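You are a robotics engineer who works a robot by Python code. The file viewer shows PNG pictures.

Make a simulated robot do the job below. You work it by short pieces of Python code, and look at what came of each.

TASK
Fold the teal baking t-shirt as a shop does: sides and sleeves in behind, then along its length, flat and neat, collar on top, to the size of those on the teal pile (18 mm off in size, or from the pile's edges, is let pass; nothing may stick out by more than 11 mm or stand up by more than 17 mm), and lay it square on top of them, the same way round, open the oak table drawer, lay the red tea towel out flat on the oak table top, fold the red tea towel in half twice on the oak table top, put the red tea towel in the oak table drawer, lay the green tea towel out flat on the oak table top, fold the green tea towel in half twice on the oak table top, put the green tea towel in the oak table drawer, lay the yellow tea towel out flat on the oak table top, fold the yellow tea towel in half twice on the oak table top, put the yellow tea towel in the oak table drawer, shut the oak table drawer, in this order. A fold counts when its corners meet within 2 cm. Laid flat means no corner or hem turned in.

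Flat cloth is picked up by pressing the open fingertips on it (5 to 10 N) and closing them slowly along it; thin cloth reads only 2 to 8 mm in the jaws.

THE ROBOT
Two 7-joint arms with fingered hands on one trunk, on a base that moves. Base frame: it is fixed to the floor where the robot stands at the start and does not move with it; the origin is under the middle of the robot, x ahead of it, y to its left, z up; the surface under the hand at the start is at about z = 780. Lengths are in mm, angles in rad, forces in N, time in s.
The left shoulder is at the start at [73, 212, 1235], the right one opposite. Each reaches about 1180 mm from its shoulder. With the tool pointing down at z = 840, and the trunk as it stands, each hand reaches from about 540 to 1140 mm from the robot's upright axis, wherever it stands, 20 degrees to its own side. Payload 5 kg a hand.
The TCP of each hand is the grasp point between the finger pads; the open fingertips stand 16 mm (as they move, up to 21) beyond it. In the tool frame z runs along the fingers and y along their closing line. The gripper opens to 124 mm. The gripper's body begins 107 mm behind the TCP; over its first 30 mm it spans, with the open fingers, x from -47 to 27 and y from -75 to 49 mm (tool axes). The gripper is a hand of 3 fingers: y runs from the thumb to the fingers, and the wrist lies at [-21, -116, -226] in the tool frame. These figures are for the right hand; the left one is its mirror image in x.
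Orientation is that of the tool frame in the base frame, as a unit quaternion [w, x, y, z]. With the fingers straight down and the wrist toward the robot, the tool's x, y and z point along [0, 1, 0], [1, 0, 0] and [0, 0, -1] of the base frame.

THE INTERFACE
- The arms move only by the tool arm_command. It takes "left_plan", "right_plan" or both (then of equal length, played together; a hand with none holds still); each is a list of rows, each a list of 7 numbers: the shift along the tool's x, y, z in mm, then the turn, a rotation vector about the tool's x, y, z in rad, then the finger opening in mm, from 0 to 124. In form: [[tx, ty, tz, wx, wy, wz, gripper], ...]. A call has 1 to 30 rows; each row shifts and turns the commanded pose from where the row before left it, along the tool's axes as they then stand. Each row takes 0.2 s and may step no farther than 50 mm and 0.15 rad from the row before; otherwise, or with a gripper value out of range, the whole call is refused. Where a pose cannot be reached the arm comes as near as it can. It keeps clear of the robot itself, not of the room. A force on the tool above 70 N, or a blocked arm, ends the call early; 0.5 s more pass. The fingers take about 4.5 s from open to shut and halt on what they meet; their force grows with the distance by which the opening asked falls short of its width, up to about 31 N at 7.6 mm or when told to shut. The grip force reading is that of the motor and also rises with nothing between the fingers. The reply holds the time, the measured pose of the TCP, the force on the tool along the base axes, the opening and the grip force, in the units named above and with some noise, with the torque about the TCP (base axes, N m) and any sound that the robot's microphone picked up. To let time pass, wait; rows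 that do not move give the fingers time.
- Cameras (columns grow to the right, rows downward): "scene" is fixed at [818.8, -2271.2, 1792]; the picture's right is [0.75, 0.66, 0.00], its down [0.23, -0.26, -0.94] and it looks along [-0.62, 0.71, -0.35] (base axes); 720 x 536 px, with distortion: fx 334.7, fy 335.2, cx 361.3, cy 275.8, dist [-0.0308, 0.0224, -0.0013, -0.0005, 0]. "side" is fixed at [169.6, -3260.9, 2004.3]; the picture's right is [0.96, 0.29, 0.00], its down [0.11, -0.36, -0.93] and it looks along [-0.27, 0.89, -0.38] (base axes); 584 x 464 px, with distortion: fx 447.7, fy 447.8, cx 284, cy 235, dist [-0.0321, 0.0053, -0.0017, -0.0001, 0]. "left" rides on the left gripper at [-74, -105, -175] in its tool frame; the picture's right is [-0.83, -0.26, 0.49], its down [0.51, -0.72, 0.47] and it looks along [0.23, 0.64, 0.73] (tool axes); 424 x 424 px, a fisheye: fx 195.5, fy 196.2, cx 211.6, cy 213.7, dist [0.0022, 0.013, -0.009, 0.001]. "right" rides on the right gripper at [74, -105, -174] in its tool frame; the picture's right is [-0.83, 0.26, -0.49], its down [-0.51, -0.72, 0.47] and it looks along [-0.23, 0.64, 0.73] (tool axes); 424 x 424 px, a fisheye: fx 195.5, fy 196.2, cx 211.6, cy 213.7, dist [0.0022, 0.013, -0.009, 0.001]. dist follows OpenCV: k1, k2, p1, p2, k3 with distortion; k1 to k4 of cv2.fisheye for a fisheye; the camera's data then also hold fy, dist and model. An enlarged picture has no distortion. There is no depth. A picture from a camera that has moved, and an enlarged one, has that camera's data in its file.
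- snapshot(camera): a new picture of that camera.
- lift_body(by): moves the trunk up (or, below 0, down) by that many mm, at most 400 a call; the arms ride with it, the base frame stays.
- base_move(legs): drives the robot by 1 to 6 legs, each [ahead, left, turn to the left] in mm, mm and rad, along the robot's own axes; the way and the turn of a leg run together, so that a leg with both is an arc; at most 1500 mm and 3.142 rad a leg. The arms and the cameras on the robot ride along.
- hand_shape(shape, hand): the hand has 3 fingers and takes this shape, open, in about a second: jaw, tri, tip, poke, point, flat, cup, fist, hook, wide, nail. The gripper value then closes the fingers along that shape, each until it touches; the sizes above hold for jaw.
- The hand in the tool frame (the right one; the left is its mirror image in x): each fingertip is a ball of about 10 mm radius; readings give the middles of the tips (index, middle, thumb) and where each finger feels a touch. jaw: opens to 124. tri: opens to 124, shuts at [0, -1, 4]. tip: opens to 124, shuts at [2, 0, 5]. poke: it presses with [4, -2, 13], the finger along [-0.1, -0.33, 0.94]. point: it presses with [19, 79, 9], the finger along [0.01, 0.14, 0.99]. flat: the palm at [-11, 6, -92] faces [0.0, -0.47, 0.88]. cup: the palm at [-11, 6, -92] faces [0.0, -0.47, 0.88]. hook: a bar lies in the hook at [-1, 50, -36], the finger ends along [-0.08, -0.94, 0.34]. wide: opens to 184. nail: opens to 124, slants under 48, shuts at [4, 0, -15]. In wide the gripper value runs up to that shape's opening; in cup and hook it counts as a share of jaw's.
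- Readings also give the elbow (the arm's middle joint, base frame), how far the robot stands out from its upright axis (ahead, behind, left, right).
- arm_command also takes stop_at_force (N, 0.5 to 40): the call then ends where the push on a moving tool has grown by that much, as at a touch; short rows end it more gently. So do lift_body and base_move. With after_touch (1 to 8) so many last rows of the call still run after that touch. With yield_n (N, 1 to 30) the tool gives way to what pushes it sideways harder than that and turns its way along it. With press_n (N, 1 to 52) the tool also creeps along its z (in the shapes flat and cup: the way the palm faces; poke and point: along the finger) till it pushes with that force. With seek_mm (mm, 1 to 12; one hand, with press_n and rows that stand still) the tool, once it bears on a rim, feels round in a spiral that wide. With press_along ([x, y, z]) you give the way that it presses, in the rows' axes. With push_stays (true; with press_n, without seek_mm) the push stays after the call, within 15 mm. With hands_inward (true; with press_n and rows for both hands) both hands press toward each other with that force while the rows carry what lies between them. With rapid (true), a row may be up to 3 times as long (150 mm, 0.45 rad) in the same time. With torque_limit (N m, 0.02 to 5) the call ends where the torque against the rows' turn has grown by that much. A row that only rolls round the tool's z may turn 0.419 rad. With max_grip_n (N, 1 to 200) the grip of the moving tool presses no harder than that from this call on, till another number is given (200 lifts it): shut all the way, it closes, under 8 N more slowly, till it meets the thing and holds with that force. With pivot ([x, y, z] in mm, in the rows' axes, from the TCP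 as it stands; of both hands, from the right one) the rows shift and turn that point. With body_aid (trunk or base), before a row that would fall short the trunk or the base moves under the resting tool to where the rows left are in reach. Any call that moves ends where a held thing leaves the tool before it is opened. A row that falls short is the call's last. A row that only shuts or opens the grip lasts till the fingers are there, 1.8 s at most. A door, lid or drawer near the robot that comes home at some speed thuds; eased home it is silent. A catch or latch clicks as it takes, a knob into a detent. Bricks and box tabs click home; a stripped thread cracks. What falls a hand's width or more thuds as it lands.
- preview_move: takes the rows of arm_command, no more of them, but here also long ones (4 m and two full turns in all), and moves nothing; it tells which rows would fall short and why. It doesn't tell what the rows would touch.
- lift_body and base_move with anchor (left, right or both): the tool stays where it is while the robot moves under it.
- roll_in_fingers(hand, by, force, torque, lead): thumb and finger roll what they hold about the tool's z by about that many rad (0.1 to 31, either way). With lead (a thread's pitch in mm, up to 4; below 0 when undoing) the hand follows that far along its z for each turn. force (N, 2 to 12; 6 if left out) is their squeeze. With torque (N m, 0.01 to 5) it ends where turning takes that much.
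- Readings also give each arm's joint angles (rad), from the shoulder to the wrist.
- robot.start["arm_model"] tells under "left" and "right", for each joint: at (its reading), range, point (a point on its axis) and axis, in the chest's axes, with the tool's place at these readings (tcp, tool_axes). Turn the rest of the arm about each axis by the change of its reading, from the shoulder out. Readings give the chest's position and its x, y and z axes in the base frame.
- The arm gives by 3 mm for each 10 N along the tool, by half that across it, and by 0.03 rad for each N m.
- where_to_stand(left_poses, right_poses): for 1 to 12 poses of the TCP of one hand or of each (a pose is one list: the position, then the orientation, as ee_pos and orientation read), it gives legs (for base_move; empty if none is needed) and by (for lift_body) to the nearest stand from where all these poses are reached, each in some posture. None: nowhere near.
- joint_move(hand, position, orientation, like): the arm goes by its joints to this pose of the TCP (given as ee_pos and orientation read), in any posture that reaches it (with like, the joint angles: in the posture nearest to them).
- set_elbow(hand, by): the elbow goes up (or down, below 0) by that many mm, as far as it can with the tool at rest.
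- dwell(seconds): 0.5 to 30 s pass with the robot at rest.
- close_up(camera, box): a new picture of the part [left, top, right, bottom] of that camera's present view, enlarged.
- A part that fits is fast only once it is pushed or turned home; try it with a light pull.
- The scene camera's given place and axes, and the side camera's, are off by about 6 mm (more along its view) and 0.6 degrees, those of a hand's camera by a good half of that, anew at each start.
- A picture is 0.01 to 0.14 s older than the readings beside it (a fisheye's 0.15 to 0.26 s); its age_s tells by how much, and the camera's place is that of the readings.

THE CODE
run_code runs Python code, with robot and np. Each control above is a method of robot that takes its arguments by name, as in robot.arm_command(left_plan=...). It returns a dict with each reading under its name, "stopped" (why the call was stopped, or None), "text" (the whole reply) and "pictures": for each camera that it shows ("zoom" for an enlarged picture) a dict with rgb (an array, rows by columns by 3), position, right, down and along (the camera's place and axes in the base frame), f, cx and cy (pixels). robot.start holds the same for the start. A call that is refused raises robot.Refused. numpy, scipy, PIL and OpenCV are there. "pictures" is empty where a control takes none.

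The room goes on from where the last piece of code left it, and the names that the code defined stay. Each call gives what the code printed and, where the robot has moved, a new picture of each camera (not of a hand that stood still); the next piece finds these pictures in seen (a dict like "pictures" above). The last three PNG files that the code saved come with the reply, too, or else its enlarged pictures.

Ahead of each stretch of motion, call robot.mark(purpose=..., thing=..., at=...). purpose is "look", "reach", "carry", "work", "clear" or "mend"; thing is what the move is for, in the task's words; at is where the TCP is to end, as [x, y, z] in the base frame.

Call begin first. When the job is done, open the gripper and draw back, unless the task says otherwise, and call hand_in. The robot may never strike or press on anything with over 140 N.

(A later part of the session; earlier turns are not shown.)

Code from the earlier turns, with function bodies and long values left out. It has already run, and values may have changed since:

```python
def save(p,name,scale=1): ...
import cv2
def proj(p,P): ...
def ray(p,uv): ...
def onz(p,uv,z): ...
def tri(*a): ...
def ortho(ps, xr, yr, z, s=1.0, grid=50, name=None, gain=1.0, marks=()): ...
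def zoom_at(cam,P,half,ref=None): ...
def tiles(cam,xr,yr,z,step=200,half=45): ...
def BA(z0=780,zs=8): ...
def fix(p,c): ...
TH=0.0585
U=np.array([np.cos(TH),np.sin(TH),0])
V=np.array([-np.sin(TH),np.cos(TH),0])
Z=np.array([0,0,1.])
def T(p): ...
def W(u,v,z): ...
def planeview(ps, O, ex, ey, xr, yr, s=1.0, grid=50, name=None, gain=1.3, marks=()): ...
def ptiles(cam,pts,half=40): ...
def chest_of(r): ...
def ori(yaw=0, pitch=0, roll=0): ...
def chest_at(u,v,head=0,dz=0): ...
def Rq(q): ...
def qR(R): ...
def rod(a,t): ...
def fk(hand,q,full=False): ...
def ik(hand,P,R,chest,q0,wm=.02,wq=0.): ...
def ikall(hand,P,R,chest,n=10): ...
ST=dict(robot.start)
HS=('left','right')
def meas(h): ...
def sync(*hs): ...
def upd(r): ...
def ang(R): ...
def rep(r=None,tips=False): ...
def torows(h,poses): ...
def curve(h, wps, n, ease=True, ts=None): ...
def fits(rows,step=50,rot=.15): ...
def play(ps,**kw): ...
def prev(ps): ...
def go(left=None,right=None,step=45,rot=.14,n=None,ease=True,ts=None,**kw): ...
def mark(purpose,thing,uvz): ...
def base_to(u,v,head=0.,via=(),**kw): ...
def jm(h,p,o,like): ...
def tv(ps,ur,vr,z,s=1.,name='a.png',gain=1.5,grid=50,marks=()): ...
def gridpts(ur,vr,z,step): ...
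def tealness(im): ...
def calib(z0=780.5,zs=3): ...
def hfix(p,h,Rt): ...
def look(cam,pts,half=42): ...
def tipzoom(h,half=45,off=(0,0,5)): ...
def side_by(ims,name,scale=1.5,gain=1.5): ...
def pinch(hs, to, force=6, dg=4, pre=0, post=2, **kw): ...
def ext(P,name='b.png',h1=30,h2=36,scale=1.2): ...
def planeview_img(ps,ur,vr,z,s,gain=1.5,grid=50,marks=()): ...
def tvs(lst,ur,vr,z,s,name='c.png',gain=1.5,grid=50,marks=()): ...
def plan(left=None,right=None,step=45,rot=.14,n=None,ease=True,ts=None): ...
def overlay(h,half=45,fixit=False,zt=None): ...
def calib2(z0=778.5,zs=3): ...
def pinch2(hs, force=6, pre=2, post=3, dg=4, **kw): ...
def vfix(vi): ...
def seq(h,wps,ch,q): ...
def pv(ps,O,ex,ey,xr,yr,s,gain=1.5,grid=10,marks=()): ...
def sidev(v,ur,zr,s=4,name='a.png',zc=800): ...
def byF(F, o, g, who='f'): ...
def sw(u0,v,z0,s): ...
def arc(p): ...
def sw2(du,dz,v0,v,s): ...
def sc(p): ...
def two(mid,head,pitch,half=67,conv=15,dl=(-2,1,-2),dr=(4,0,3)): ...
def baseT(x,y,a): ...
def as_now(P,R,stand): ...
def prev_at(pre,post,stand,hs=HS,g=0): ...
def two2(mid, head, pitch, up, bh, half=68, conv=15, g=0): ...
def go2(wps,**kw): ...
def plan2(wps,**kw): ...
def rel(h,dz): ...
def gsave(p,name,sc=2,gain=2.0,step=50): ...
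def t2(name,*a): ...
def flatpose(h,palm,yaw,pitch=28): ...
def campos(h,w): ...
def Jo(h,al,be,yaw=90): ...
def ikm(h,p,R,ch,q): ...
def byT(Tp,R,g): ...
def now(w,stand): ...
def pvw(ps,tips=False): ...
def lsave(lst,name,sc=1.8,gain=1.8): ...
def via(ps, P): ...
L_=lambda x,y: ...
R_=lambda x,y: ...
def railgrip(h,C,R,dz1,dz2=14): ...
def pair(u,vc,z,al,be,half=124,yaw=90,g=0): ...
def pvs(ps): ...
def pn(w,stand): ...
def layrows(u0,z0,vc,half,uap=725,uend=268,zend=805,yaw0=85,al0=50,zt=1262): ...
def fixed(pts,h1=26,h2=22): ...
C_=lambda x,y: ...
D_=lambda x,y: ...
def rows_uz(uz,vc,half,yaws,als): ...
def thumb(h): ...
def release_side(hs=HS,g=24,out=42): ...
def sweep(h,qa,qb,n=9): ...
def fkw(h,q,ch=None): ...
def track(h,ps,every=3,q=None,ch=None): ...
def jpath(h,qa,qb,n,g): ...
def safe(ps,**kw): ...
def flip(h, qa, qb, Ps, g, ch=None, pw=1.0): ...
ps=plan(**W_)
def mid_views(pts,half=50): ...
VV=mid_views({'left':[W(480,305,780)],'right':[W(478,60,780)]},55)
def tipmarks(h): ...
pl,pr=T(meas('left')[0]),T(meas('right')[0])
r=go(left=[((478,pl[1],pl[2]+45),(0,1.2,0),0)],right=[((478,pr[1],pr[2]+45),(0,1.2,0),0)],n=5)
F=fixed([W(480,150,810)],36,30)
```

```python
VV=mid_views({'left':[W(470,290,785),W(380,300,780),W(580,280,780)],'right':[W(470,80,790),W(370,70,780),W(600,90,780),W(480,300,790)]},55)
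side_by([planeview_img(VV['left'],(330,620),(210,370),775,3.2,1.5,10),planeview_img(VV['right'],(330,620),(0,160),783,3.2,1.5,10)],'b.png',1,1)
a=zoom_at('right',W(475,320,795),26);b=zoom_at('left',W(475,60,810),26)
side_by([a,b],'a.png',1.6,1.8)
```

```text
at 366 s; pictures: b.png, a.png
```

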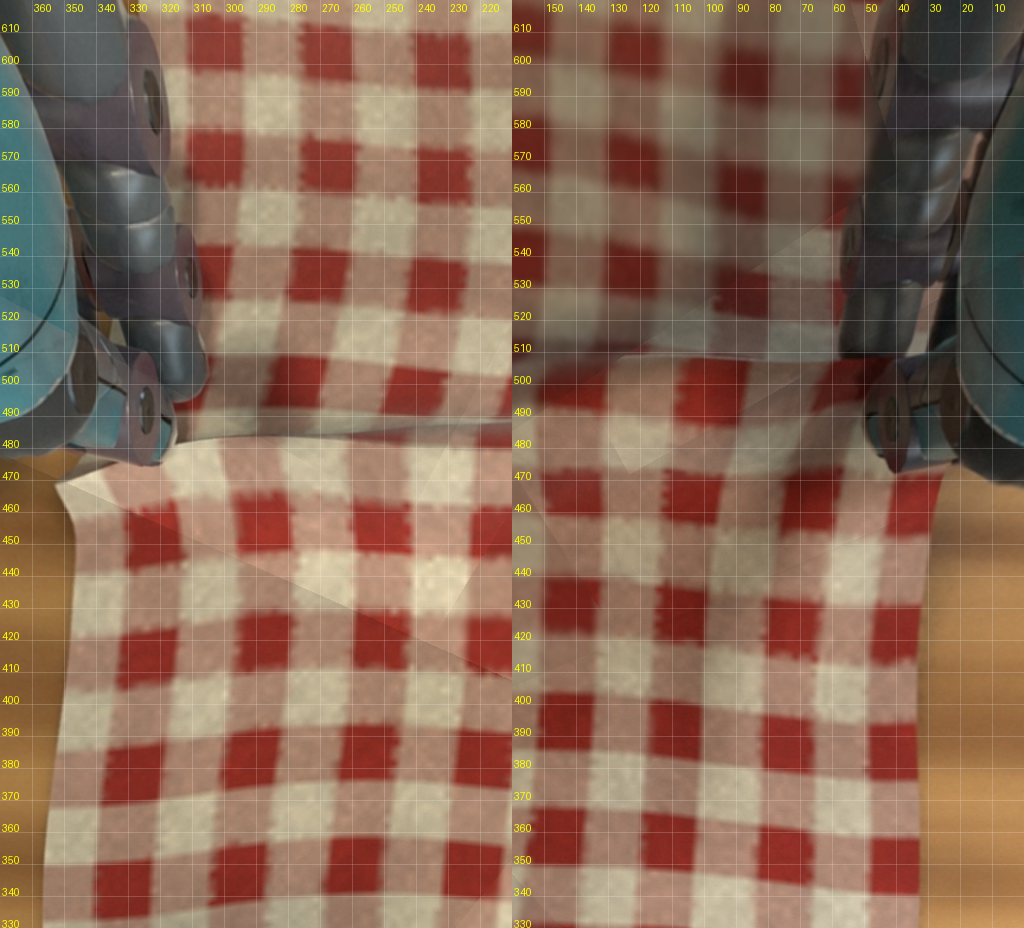

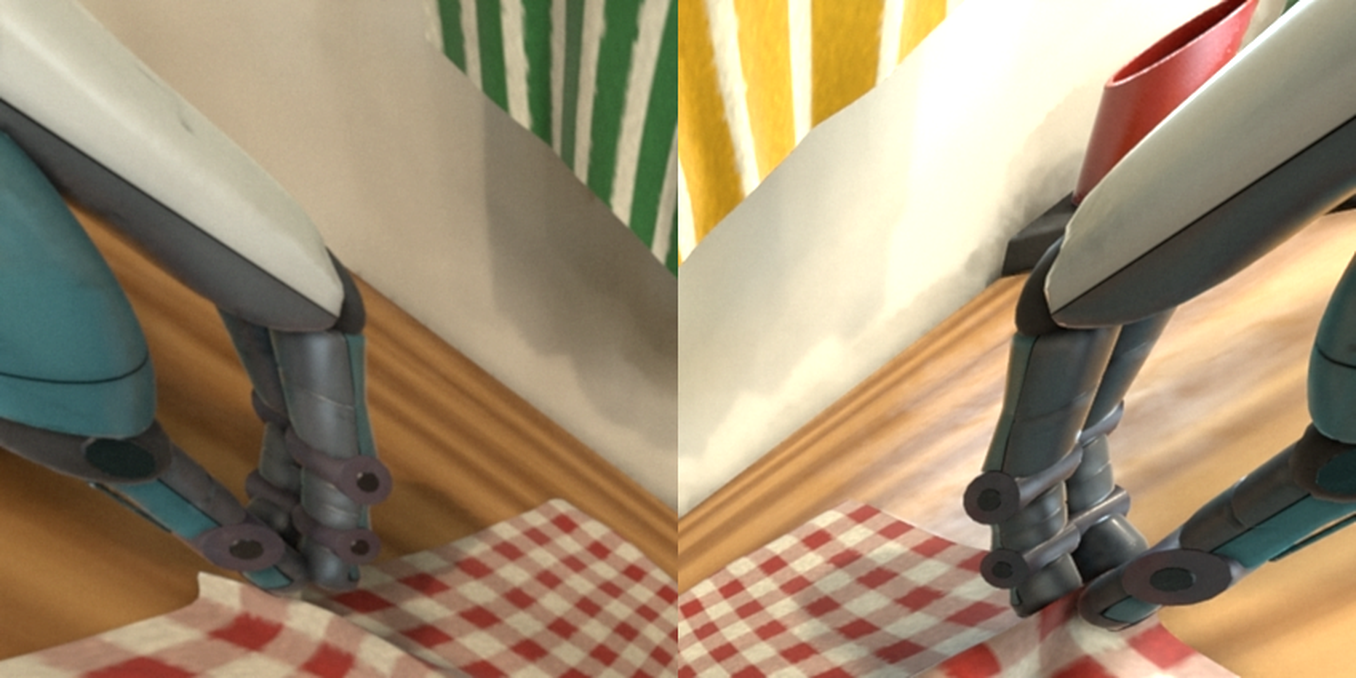

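```python
F=fixed([W(u,190,785) for u in(340,500,660)],30,24)
VL=look('left',gridpts((240,740),(200,360),780,160),48)
side_by([planeview_img(F[0],(230,740),(0,380),780,1.7,1.4,20),planeview_img(VL,(230,740),(150,380),775,1.7,1.5,20)],'a.png',1,1)
F2=fixed([W(475,340,790)],14,12)
save(np.hstack([pv(F2[i],V*342,Z,-U,(760,830),(-540,-410),6,1.4,10) for i in(0,1)]),'b.png')
```

```text
at 369 s; pictures: a.png, b.png
```

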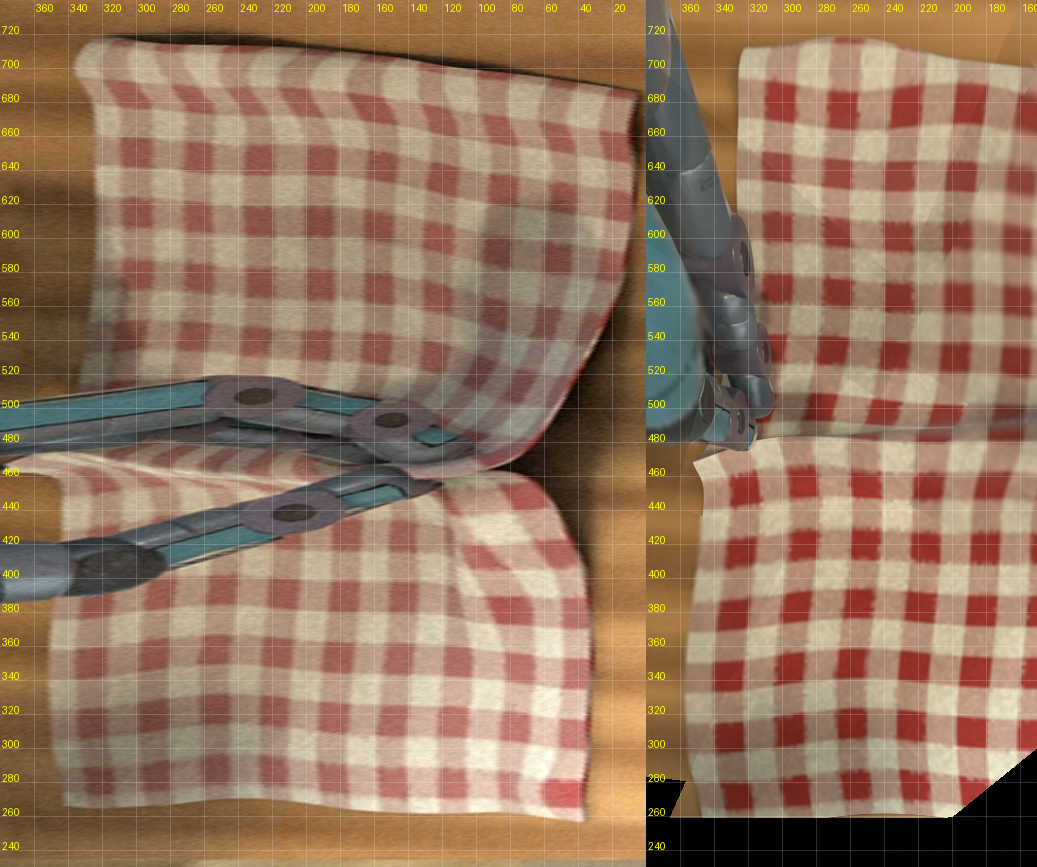

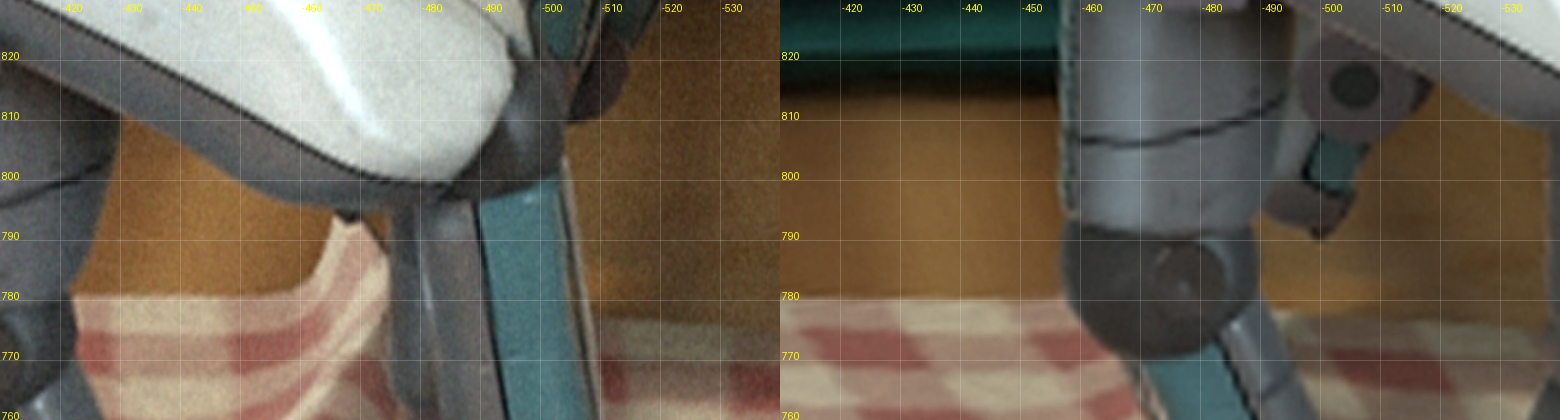

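```python
mark('mend','red tea towel',(478,52,812))
r=go(left=[((482,310,814),(0,1.2,0),20),((486.5,308,808),(0,1.2,0),64)],right=[((478,53,808),(0,1.2,0),0),((478,55,814),(0,1.2,0),64)],ts=[0,3,14],n=14,ease=False);rep(r,True)
VV=mid_views({'left':[W(480,290,785),W(390,300,780),W(570,280,780)],'right':[W(475,80,790),W(390,70,780),W(570,90,780)]},55)
side_by([planeview_img(VV['left'],(340,620),(230,370),775,3.4,1.5,10,tipmarks('left')),planeview_img(VV['right'],(340,620),(0,140),784,3.4,1.5,10,tipmarks('right'))],'b.png',1,1)
F=fixed([W(u,190,785) for u in(340,500,660)],30,24)
side_by([planeview_img(F[0],(230,740),(0,380),780,1.7,1.4,20),cv2.resize(zoom_at('scene',W(475,30,790),16)['rgb'],None,fx=1.2,fy=1.2)],'a.png',1,1)
```

```text
left [486.5 307.3 808.7] [-0.   1.3 -0. ] open 62.1 gf 0.0 F [ 0.   0.  -0.1] q [ 2.09  0.72 -2.08  1.94  0.65 -1.02  1.63] dcmd [-0.  -0.7  0.7]
    tips [[-8.2, 41.9, 4.9], [16.6, 41.7, 4.7], [0.3, -43.2, 2.9]] [[528.5, 299.1, 804.8], [528.3, 323.9, 804.9], [443.4, 307.6, 804.8]]
right [477.6  54.8 813.7] [-0.   1.   0.1] open 61.6 gf 0.0 F [ 0.2 -0.6  0. ] q [ 2.07  0.77 -2.05  1.97  0.65 -1.03  1.6 ] dcmd [-0.4 -0.2 -0.3]
    tips [[9.0, 40.9, 4.9], [-15.8, 41.7, 4.6], [0.5, -43.2, 3.6]] [[518.6, 63.8, 809.5], [519.4, 39.0, 809.8], [434.5, 55.3, 809.4]]
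t: 375.1 | left joints allow a turn about the tool's z of: [0.873, -1.92] | right joints allow a turn about the tool's z of: [1.92, -0.873] | trunk travel left (down, up): [-430.0, 134.0] | robot x, y, heading: [-258.1, 172.5, 0.065] | stands out: [820.0, 260.0, 590.0, 610.0] | chest position: [-202.3, 175.1, 1244.6] | stops so far: 1
at 375 s; pictures: scene, right, left, side, b.png, a.png
```

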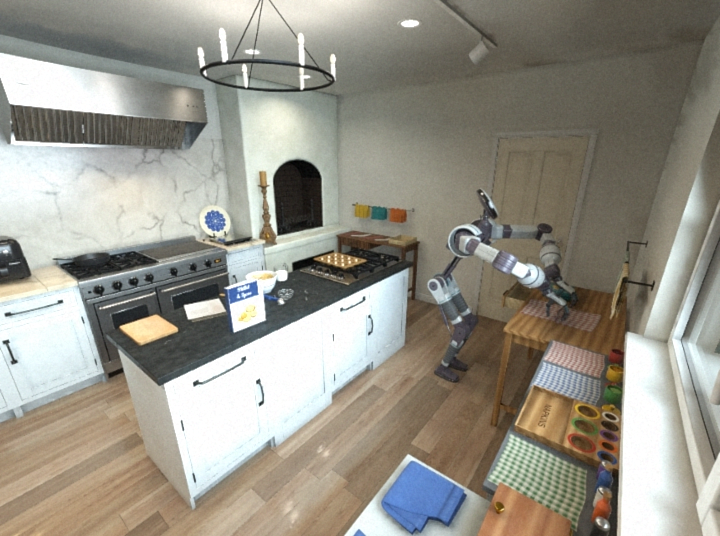

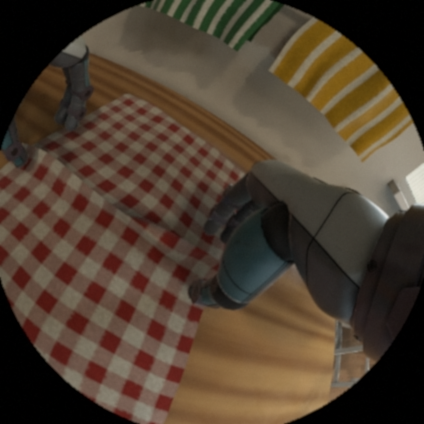

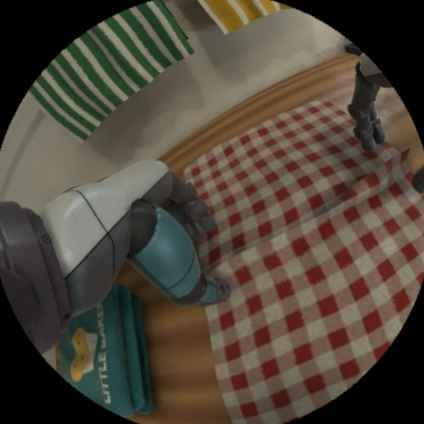

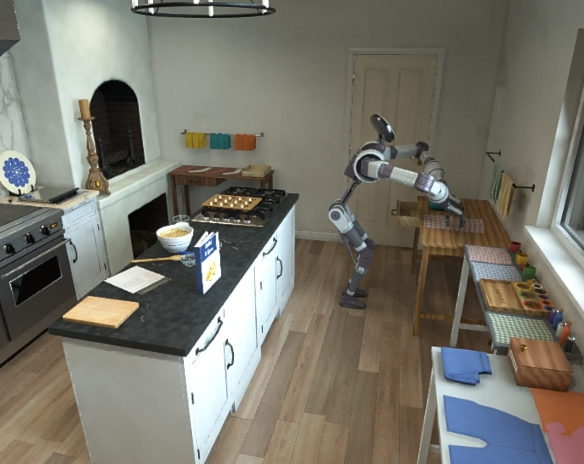

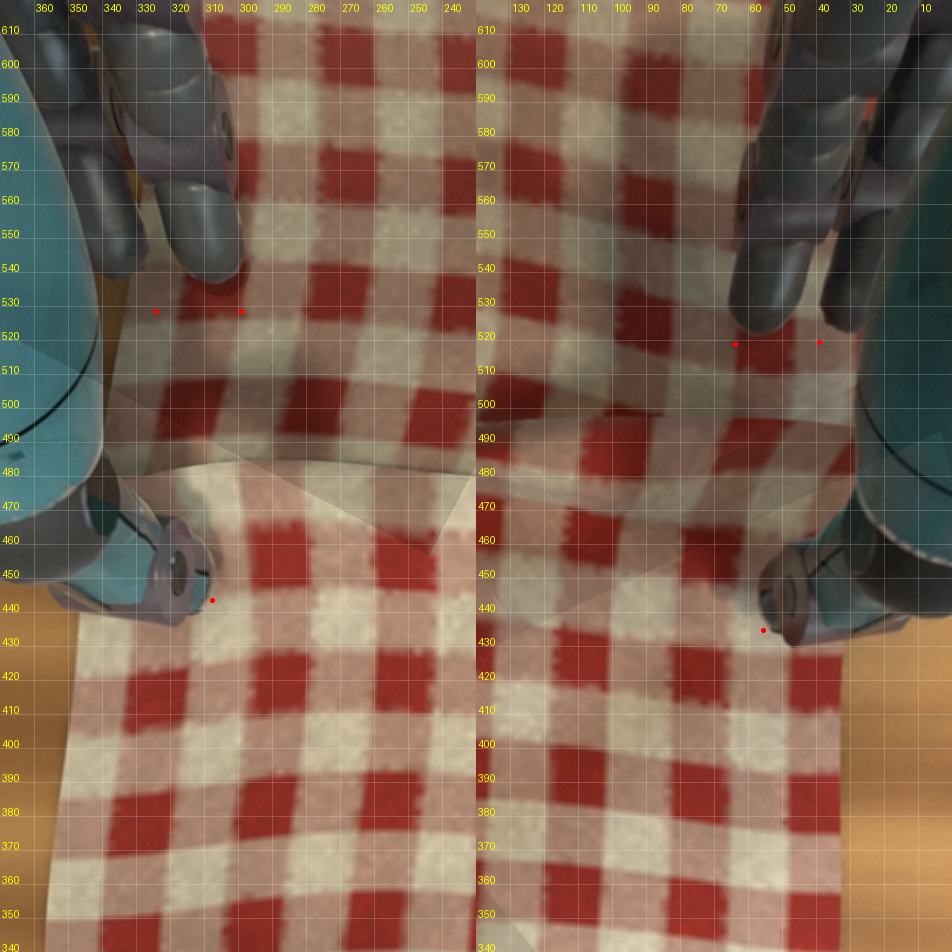

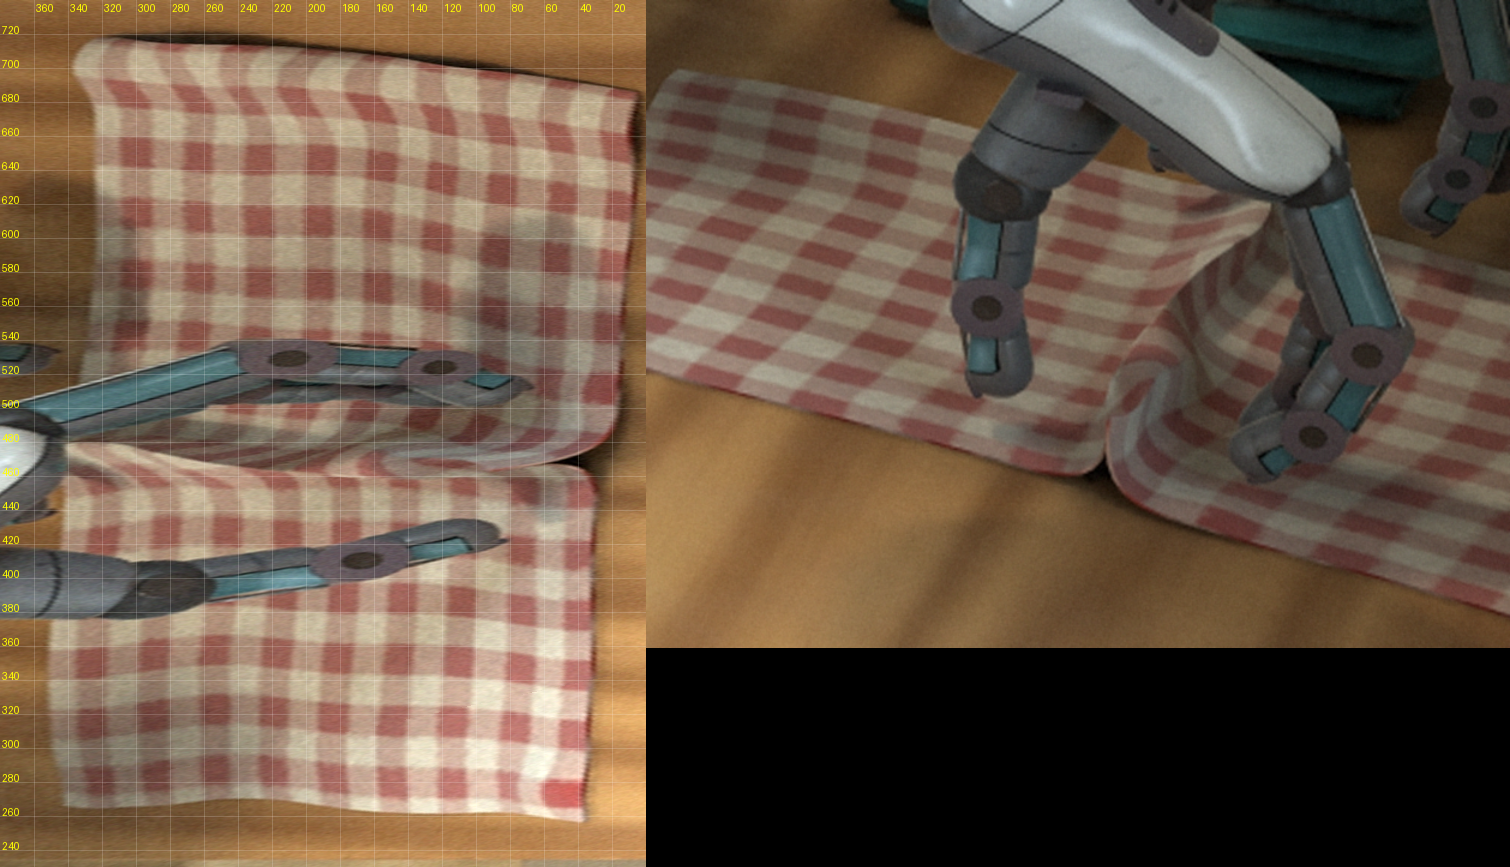

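```python
mark('work','red tea towel',(481,58,1040))
r=go(left=[((487.5,305,795),(0,1.2,0),64)],right=[((481.5,58,803),(0,1.2,0),58)],n=3)
r=pinch2({'left':-.05,'right':0},force=7,pre=3,post=3,dg=4.5,max_grip_n=16);rep(r,True)
pl,pr=T(meas('left')[0]),T(meas('right')[0])
r=go(left=[((483,pl[1],pl[2]+50),(0,1.2,0),0)],right=[((483,pr[1],pr[2]+50),(0,1.2,0),0)],n=5);rep(r)
side_by([tipzoom('left',50,(0,0,0)),tipzoom('right',50,(0,0,0))],'b.png',1.5,1.7)
F=fixed([W(480,150,810)],36,30);side_by([F[0][0],F[1][0]],'a.png',1.3,1.3)
```

```text
left [484.1 304.4 787.8] [ 0.1  1.6 -0. ] open 11.0 gf 16.2 F [-0.3  0.4  8.3] q [ 2.04  0.71 -2.07  1.92  0.61 -1.02  1.65] dcmd [0. 0. 0.]
    tips [[-8.2, 12.4, 3.1], [15.0, 12.6, 2.9], [-1.1, -6.6, 0.6]] [[496.6, 296.2, 785.1], [496.8, 319.4, 785.2], [477.5, 303.3, 787.0]]
right [481.9  58.9 798.7] [0.  1.2 0.2] open 9.3 gf 15.9 F [ 0.9 -0.2  8.3] q [ 2.04  0.75 -2.05  1.94  0.62 -1.02  1.62] dcmd [0. 0. 0.]
    tips [[7.8, 10.7, 4.5], [-15.2, 12.0, 4.2], [0.7, -8.7, 1.8]] [[492.7, 66.8, 794.5], [494.0, 43.8, 794.7], [473.2, 59.6, 796.7]]
t: 383.0 | left_mean force: [0.08, 0.34, 7.17] | left_touch: [-, -, [-5.8, -11.6, 14.1]] | right_mean force: [0.69, -0.29, 7.61] | right_touch: [[13.6, 11.5, 15.0], -, [5.7, -11.6, 15.2]] | left joints allow a turn about the tool's z of: [0.873, -1.92] | right joints allow a turn about the tool's z of: [1.92, -0.873] | trunk travel left (down, up): [-430.0, 134.0] | robot x, y, heading: [-258.1, 172.5, 0.065] | stands out: [800.0, 260.0, 590.0, 600.0] | chest position: [-204.0, 175.0, 1245.2] | stops so far: 1
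left [483.3 304.8 833.3] [0.1 0.6 0.1] open 10.2 gf 15.6 F [-0.2 -0.9 -0.6] q [ 2.11  0.73 -2.05  1.96  0.71 -1.04  1.59] dcmd [ 0.3  0.3 -4.5]
right [482.2  58.2 844.4] [-0.   1.3 -0. ] open 5.1 gf 15.7 F [ 0.4 -0.5 -0.2] q [ 2.12  0.77 -2.03  1.99  0.7  -1.06  1.57] dcmd [-0.8 -0.7 -4.3]
t: 384.5 | left joints allow a turn about the tool's z of: [0.873, -1.92] | right joints allow a turn about the tool's z of: [1.92, -0.873] | trunk travel left (down, up): [-430.0, 134.0] | robot x, y, heading: [-258.1, 172.5, 0.065] | stands out: [800.0, 260.0, 590.0, 610.0] | chest position: [-202.1, 175.1, 1244.4] | stops so far: 1
at 385 s; pictures: scene, right, left, side, b.png, a.png
```

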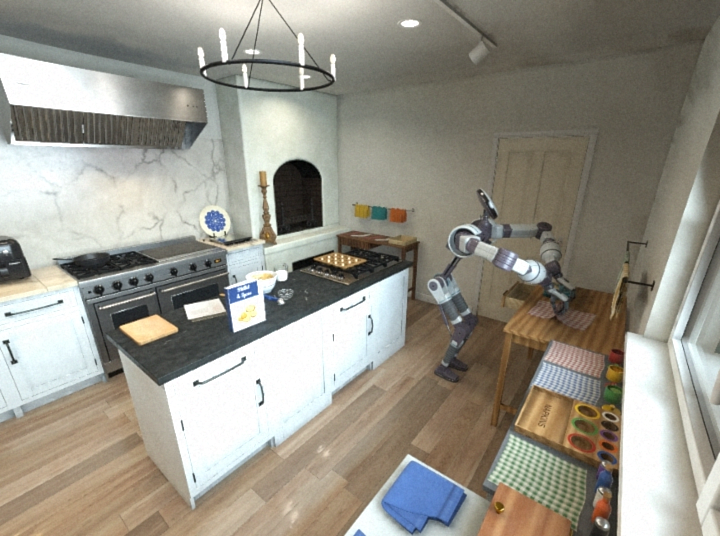

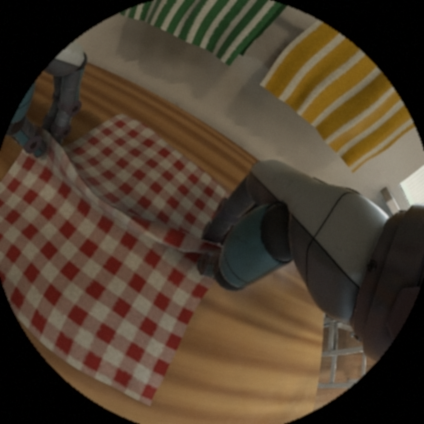

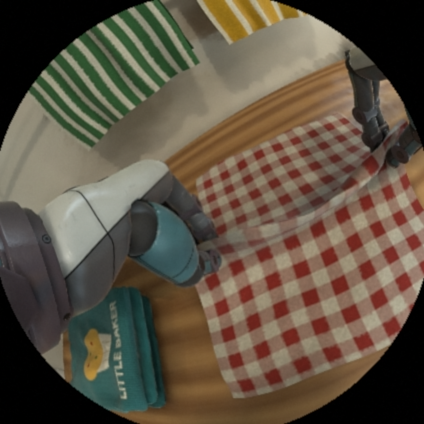

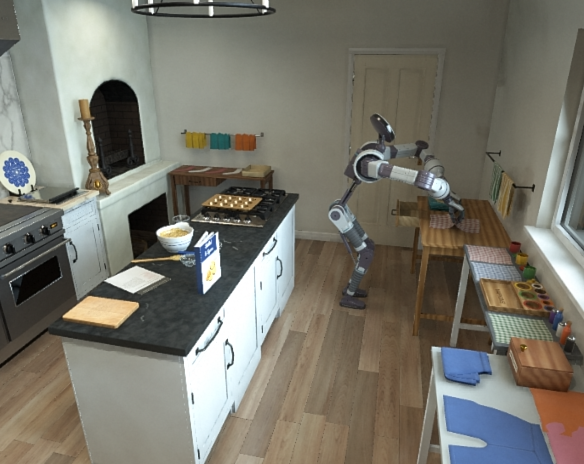

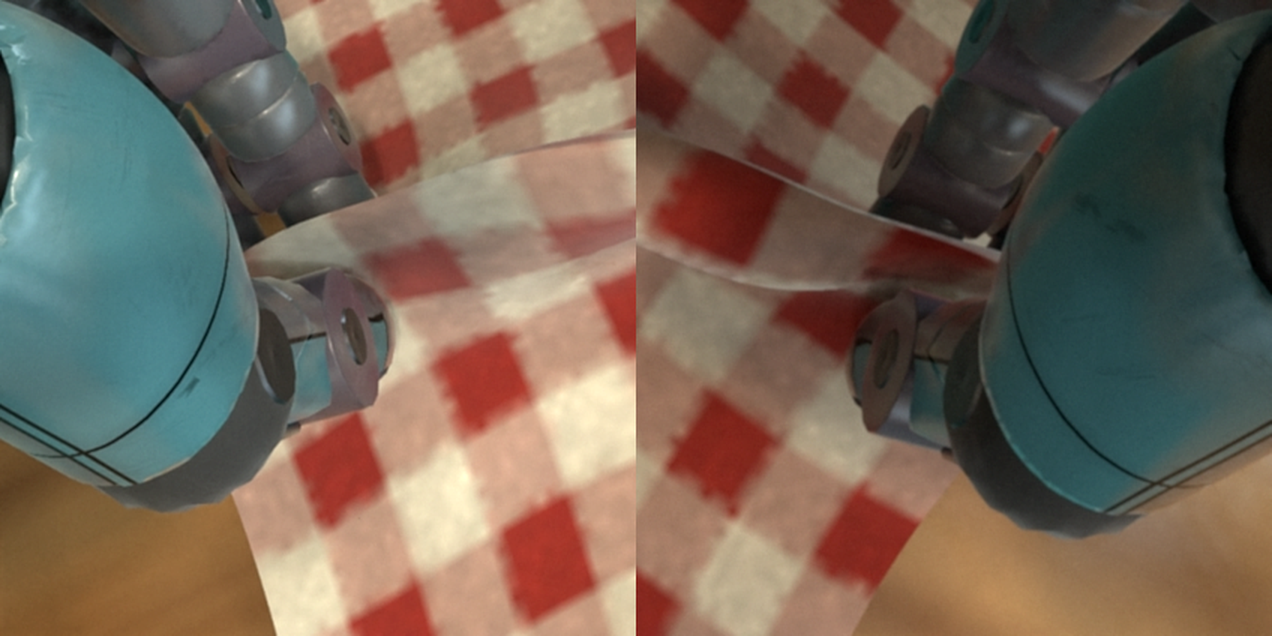

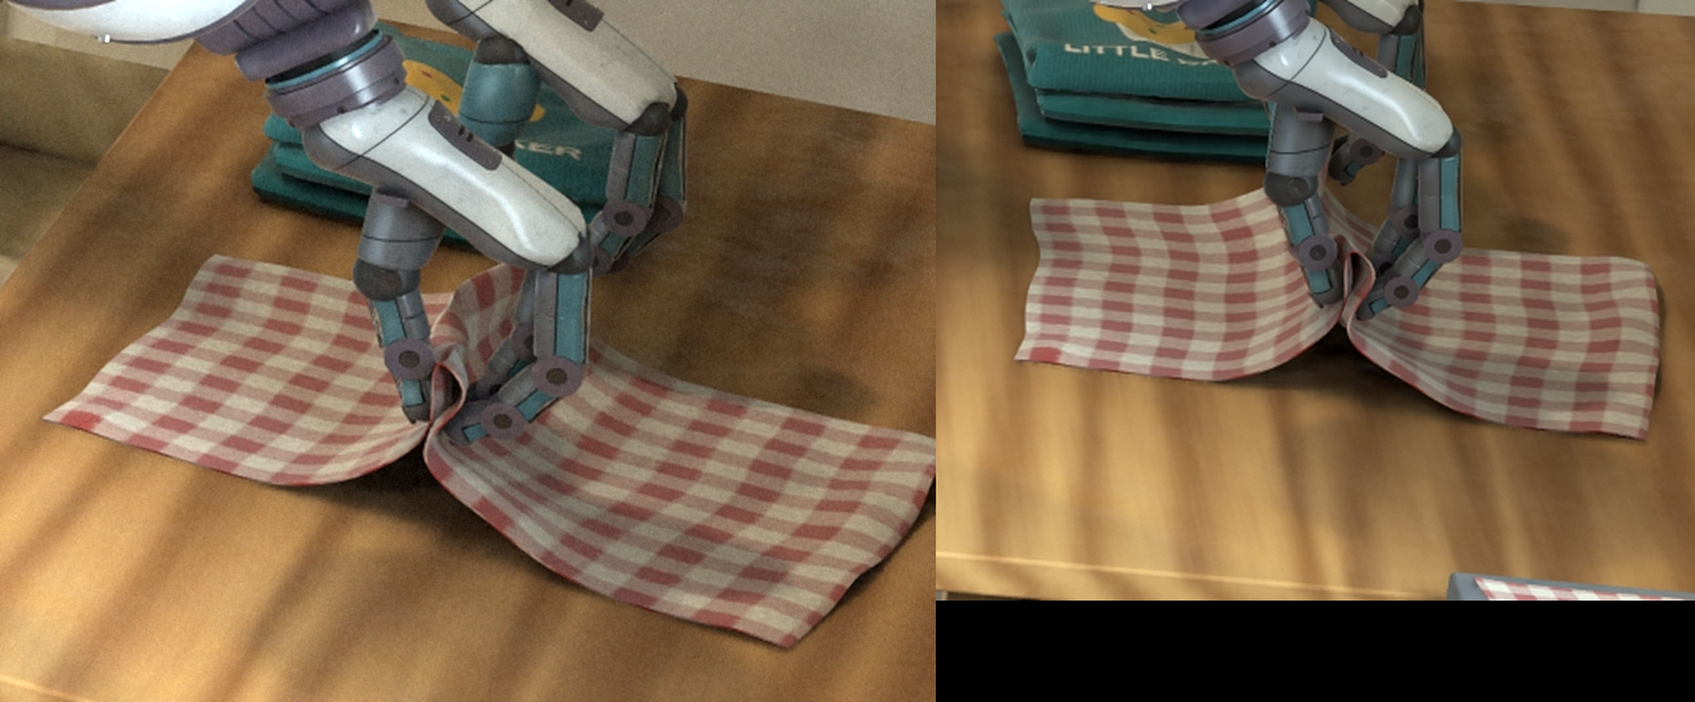

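```python
sync()
def two_(u,z,pit,vl=305,vr=58,yaw=0,dv=0): return dict(left=((u,vl+dv,z-4),(-yaw,pit,0),0),right=((u+1,vr+dv,z+6),(yaw,pit,0),0))
mark('work','red tea towel',(500,58,1010))
r=safe(plan2([two_(490,920,2),two_(500,1003,4)],n=9));rep(r)
F=fixed([W(495,100,880)],40,32);side_by([F[0][0],F[1][0]],'a.png',1.3,1.3)
save(np.hstack([pv(F[i],V*v,Z,-U,(760,1040),(-570,-430),2.8,1.4,10) for i,v in((0,30),(1,30),(0,335),(1,335))]),'b.png')
```

```text
9: every row is in reach
left [499.6 305.7 998.9] [0.  3.9 0.2] open 10.2 gf 16.5 F [-0.4 -0.4 -0.4] q [ 2.34  0.78 -1.97  2.03  0.93 -1.13  1.46] dcmd [-0.4  0.7 -0.1]
right [ 502.1   58.7 1009. ] [-0.   3.6 -0.2] open 4.5 gf 16.0 F [ 0.3 -0.5 -0.1] q [ 2.34  0.81 -1.94  2.03  0.96 -1.14  1.42] dcmd [1.1 0.7 0. ]
t: 387.5 | left joints allow a turn about the tool's z of: [4.014, -1.92] | right joints allow a turn about the tool's z of: [1.92, -4.014] | trunk travel left (down, up): [-430.0, 134.0] | robot x, y, heading: [-258.0, 172.5, 0.065] | stands out: [810.0, 260.0, 610.0, 620.0] | chest position: [-202.1, 175.2, 1245.1] | stops so far: 1
at 388 s; pictures: scene, right, left, side, a.png, b.png
```

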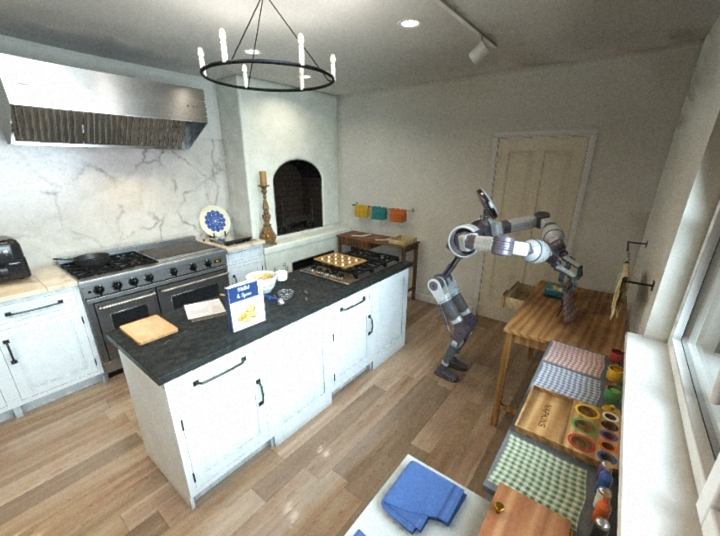

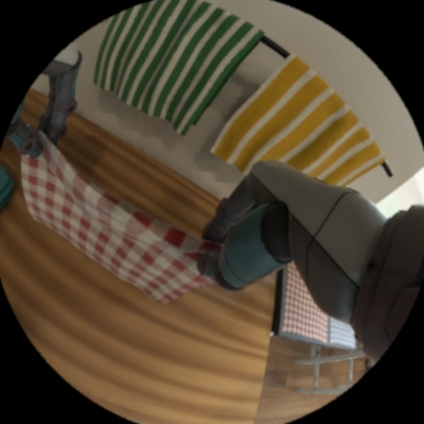

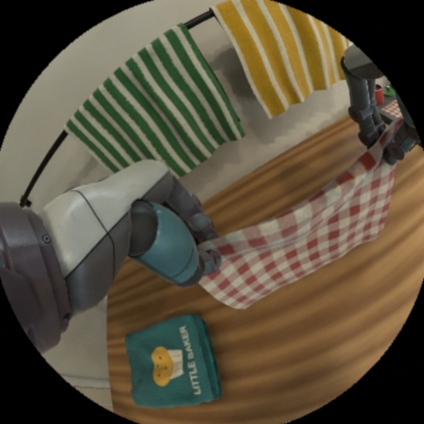

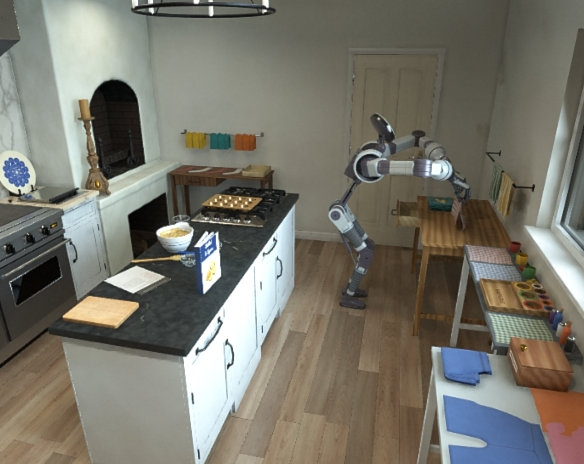

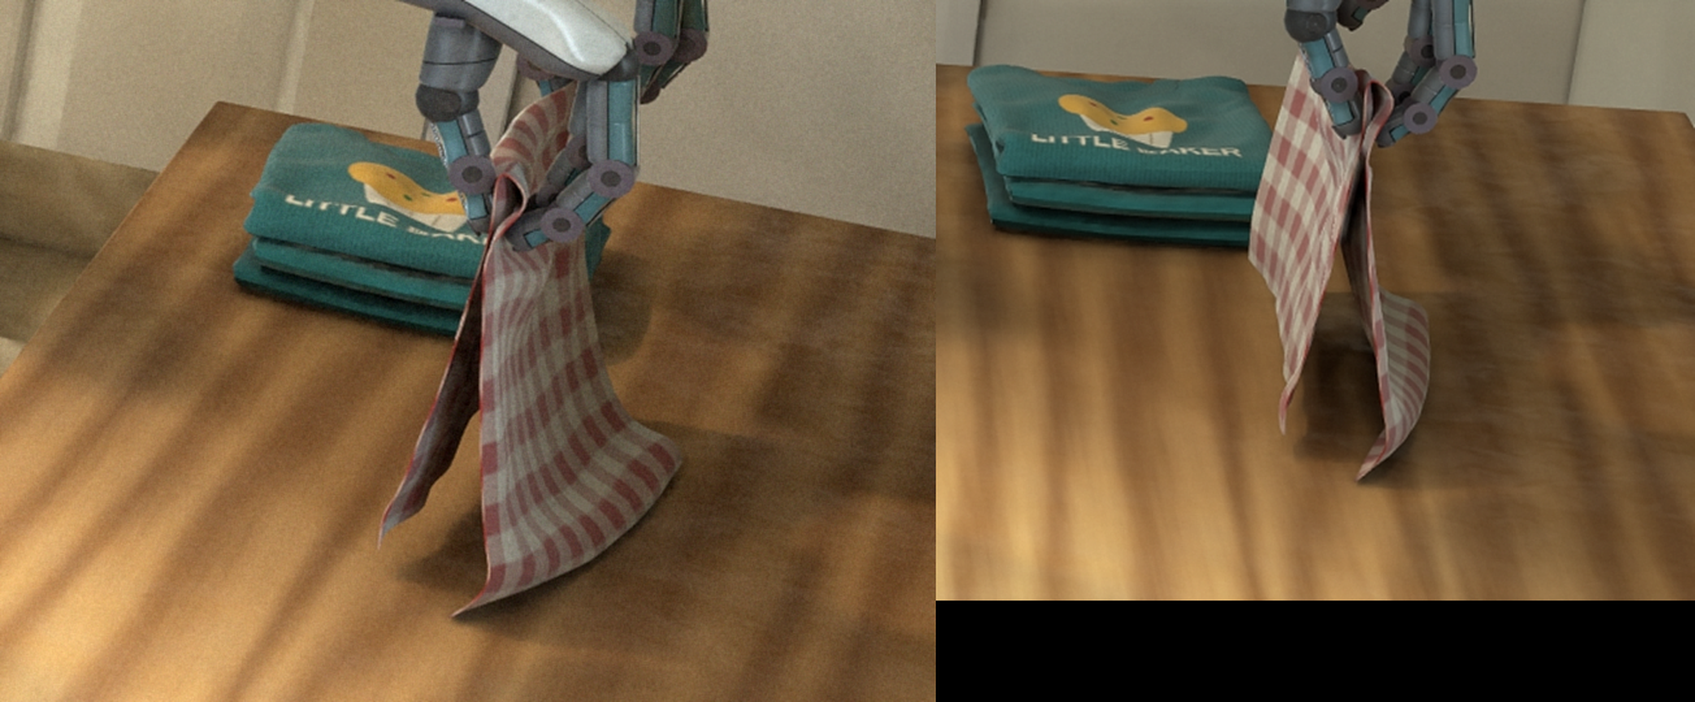

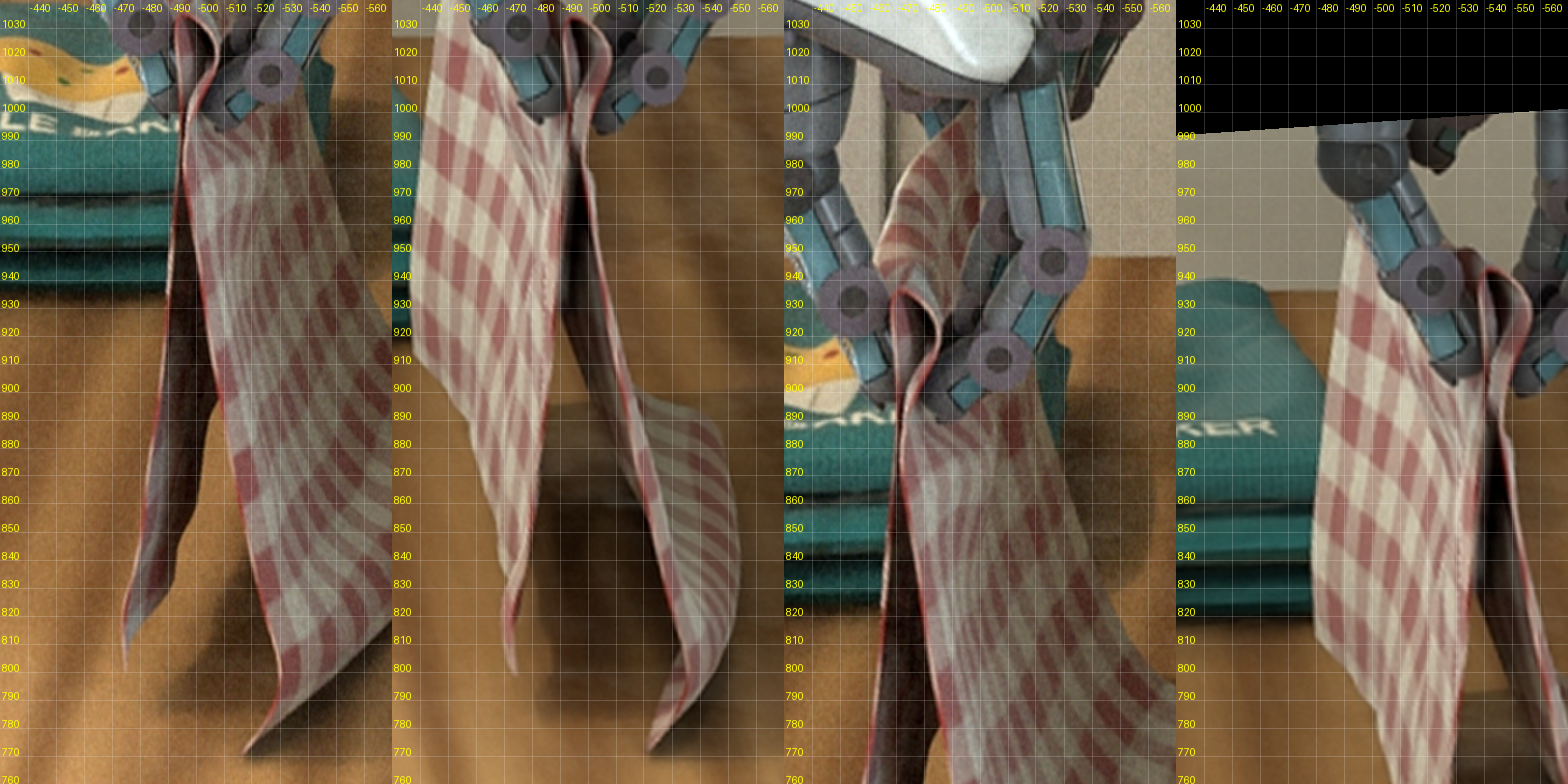

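```python
stand=(-380,137,0);dv=-50
dn=[two_(290,1012,8,dv=dv),two_(205,1005,8,dv=dv),two_(205,965,4,dv=dv),two_(300,895,-8,dv=dv),two_(390,835,-20,dv=dv),two_(430,808,-28,dv=dv)]
ps=plan2([pn(w,stand) for w in dn]);print(pvs(ps));track('left',ps['left'],4);
```

```text
16: every row is in reach
    l [ 377.  310. 1007.] [0. 8. 0.] [ 2.27  0.91 -1.87  2.38  0.77 -1.35  1.62] 0 [ 140.  760. 1290.]
    l [356. 309. 933.] [ 0. -0. -0.] [ 2.12  0.9  -1.85  2.34  0.79 -1.34  1.58] 0 [ 150.  750. 1250.]
    l [477. 310. 860.] [  0. -14.  -0.] [ 2.    0.75 -1.78  1.85  1.08 -1.19  1.24] 0 [ 200.  700. 1210.]
    l [562. 311. 804.] [  0. -28.  -0.] [ 1.89  0.55 -1.7   1.35  1.36 -1.23  0.86] 0 [ 250.  620. 1160.]
at 391 s; pictures: scene, side
```

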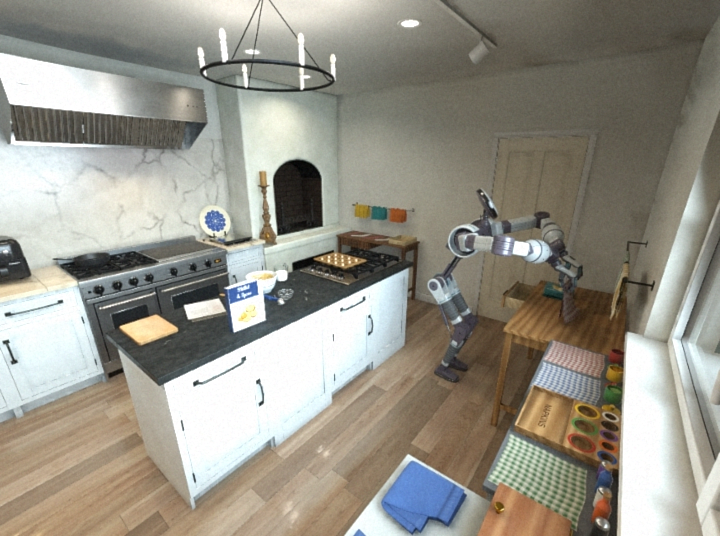

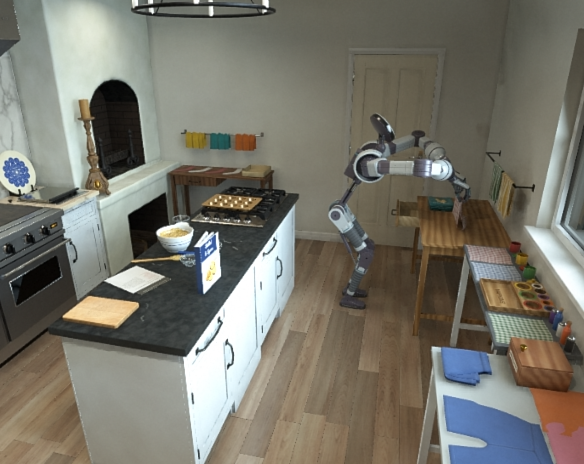

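```python
mark('mend','red tea towel',(430,8,810))
r=base_to(-380,137,0.)
x,y,a=ST['robot x, y, heading'];print(T([x,y,0]),np.degrees(a-TH));rep(r)
dn[-1]=two_(430,804,-28,dv=dv)
r=safe(plan2(dn,n=20));rep(r)
F=fixed([W(300,100,790)],36,30);side_by([F[0][0],F[1][0]],'a.png',1.3,1.3)
F=fixed([W(230,-20,780)],16,14)
save(np.hstack([pv(F[i],V*-20,Z,-U,(730,850),(-300,-160),5,1.4,10) for i in(0,1)]),'b.png')
```

```text
[-380.84062925  133.59500407    0.        ] -0.20053522829578832
left [368.5 249.5 998.9] [-0.3  4.3 -0.2] open 10.2 gf 16.0 F [-0.2 -0.3 -0.8] q [ 2.34  0.78 -1.97  2.03  0.92 -1.13  1.47] dcmd [0. 0. 0.]
right [ 369.2    2.2 1009.4] [-0.3  3.7 -0.3] open 3.7 gf 16.0 F [ 0.6 -0.2  0.1] q [ 2.34  0.81 -1.94  2.03  0.96 -1.14  1.42] dcmd [0. 0. 0.]
t: 393.0 | trunk travel left (down, up): [-430.0, 133.0] | robot x, y, heading: [-388.0, 111.1, 0.055] | stands out: [810.0, 260.0, 610.0, 620.0] | chest position: [-330.8, 115.4, 1245.3] | stops so far: 1
20: every row is in reach
left [429.7 255.  799.7] [  0.1 -28.2   0. ] open 10.2 gf 16.0 F [-0.6 -0.5 -0.9] q [ 2.05  0.51 -1.98  1.34  1.54 -1.07  0.87] dcmd [-0.3  0.  -0.3]
right [430.6   9.4 810.5] [  0.3 -28.1   0.4] open 3.7 gf 16.2 F [ 0.1 -0.6  0.2] q [ 2.05  0.52 -1.96  1.35  1.54 -1.09  0.86] dcmd [-0.4  1.4  0.5]
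t: 397.5 | left joints allow a turn about the tool's z of: [1.745, -1.92] | right joints allow a turn about the tool's z of: [1.92, -1.745] | trunk travel left (down, up): [-430.0, 133.0] | robot x, y, heading: [-388.0, 111.1, 0.055] | stands out: [910.0, 260.0, 510.0, 520.0] | chest position: [-331.2, 115.5, 1245.3] | stops so far: 1
at 398 s; pictures: scene, right, left, side, a.png, b.png
```

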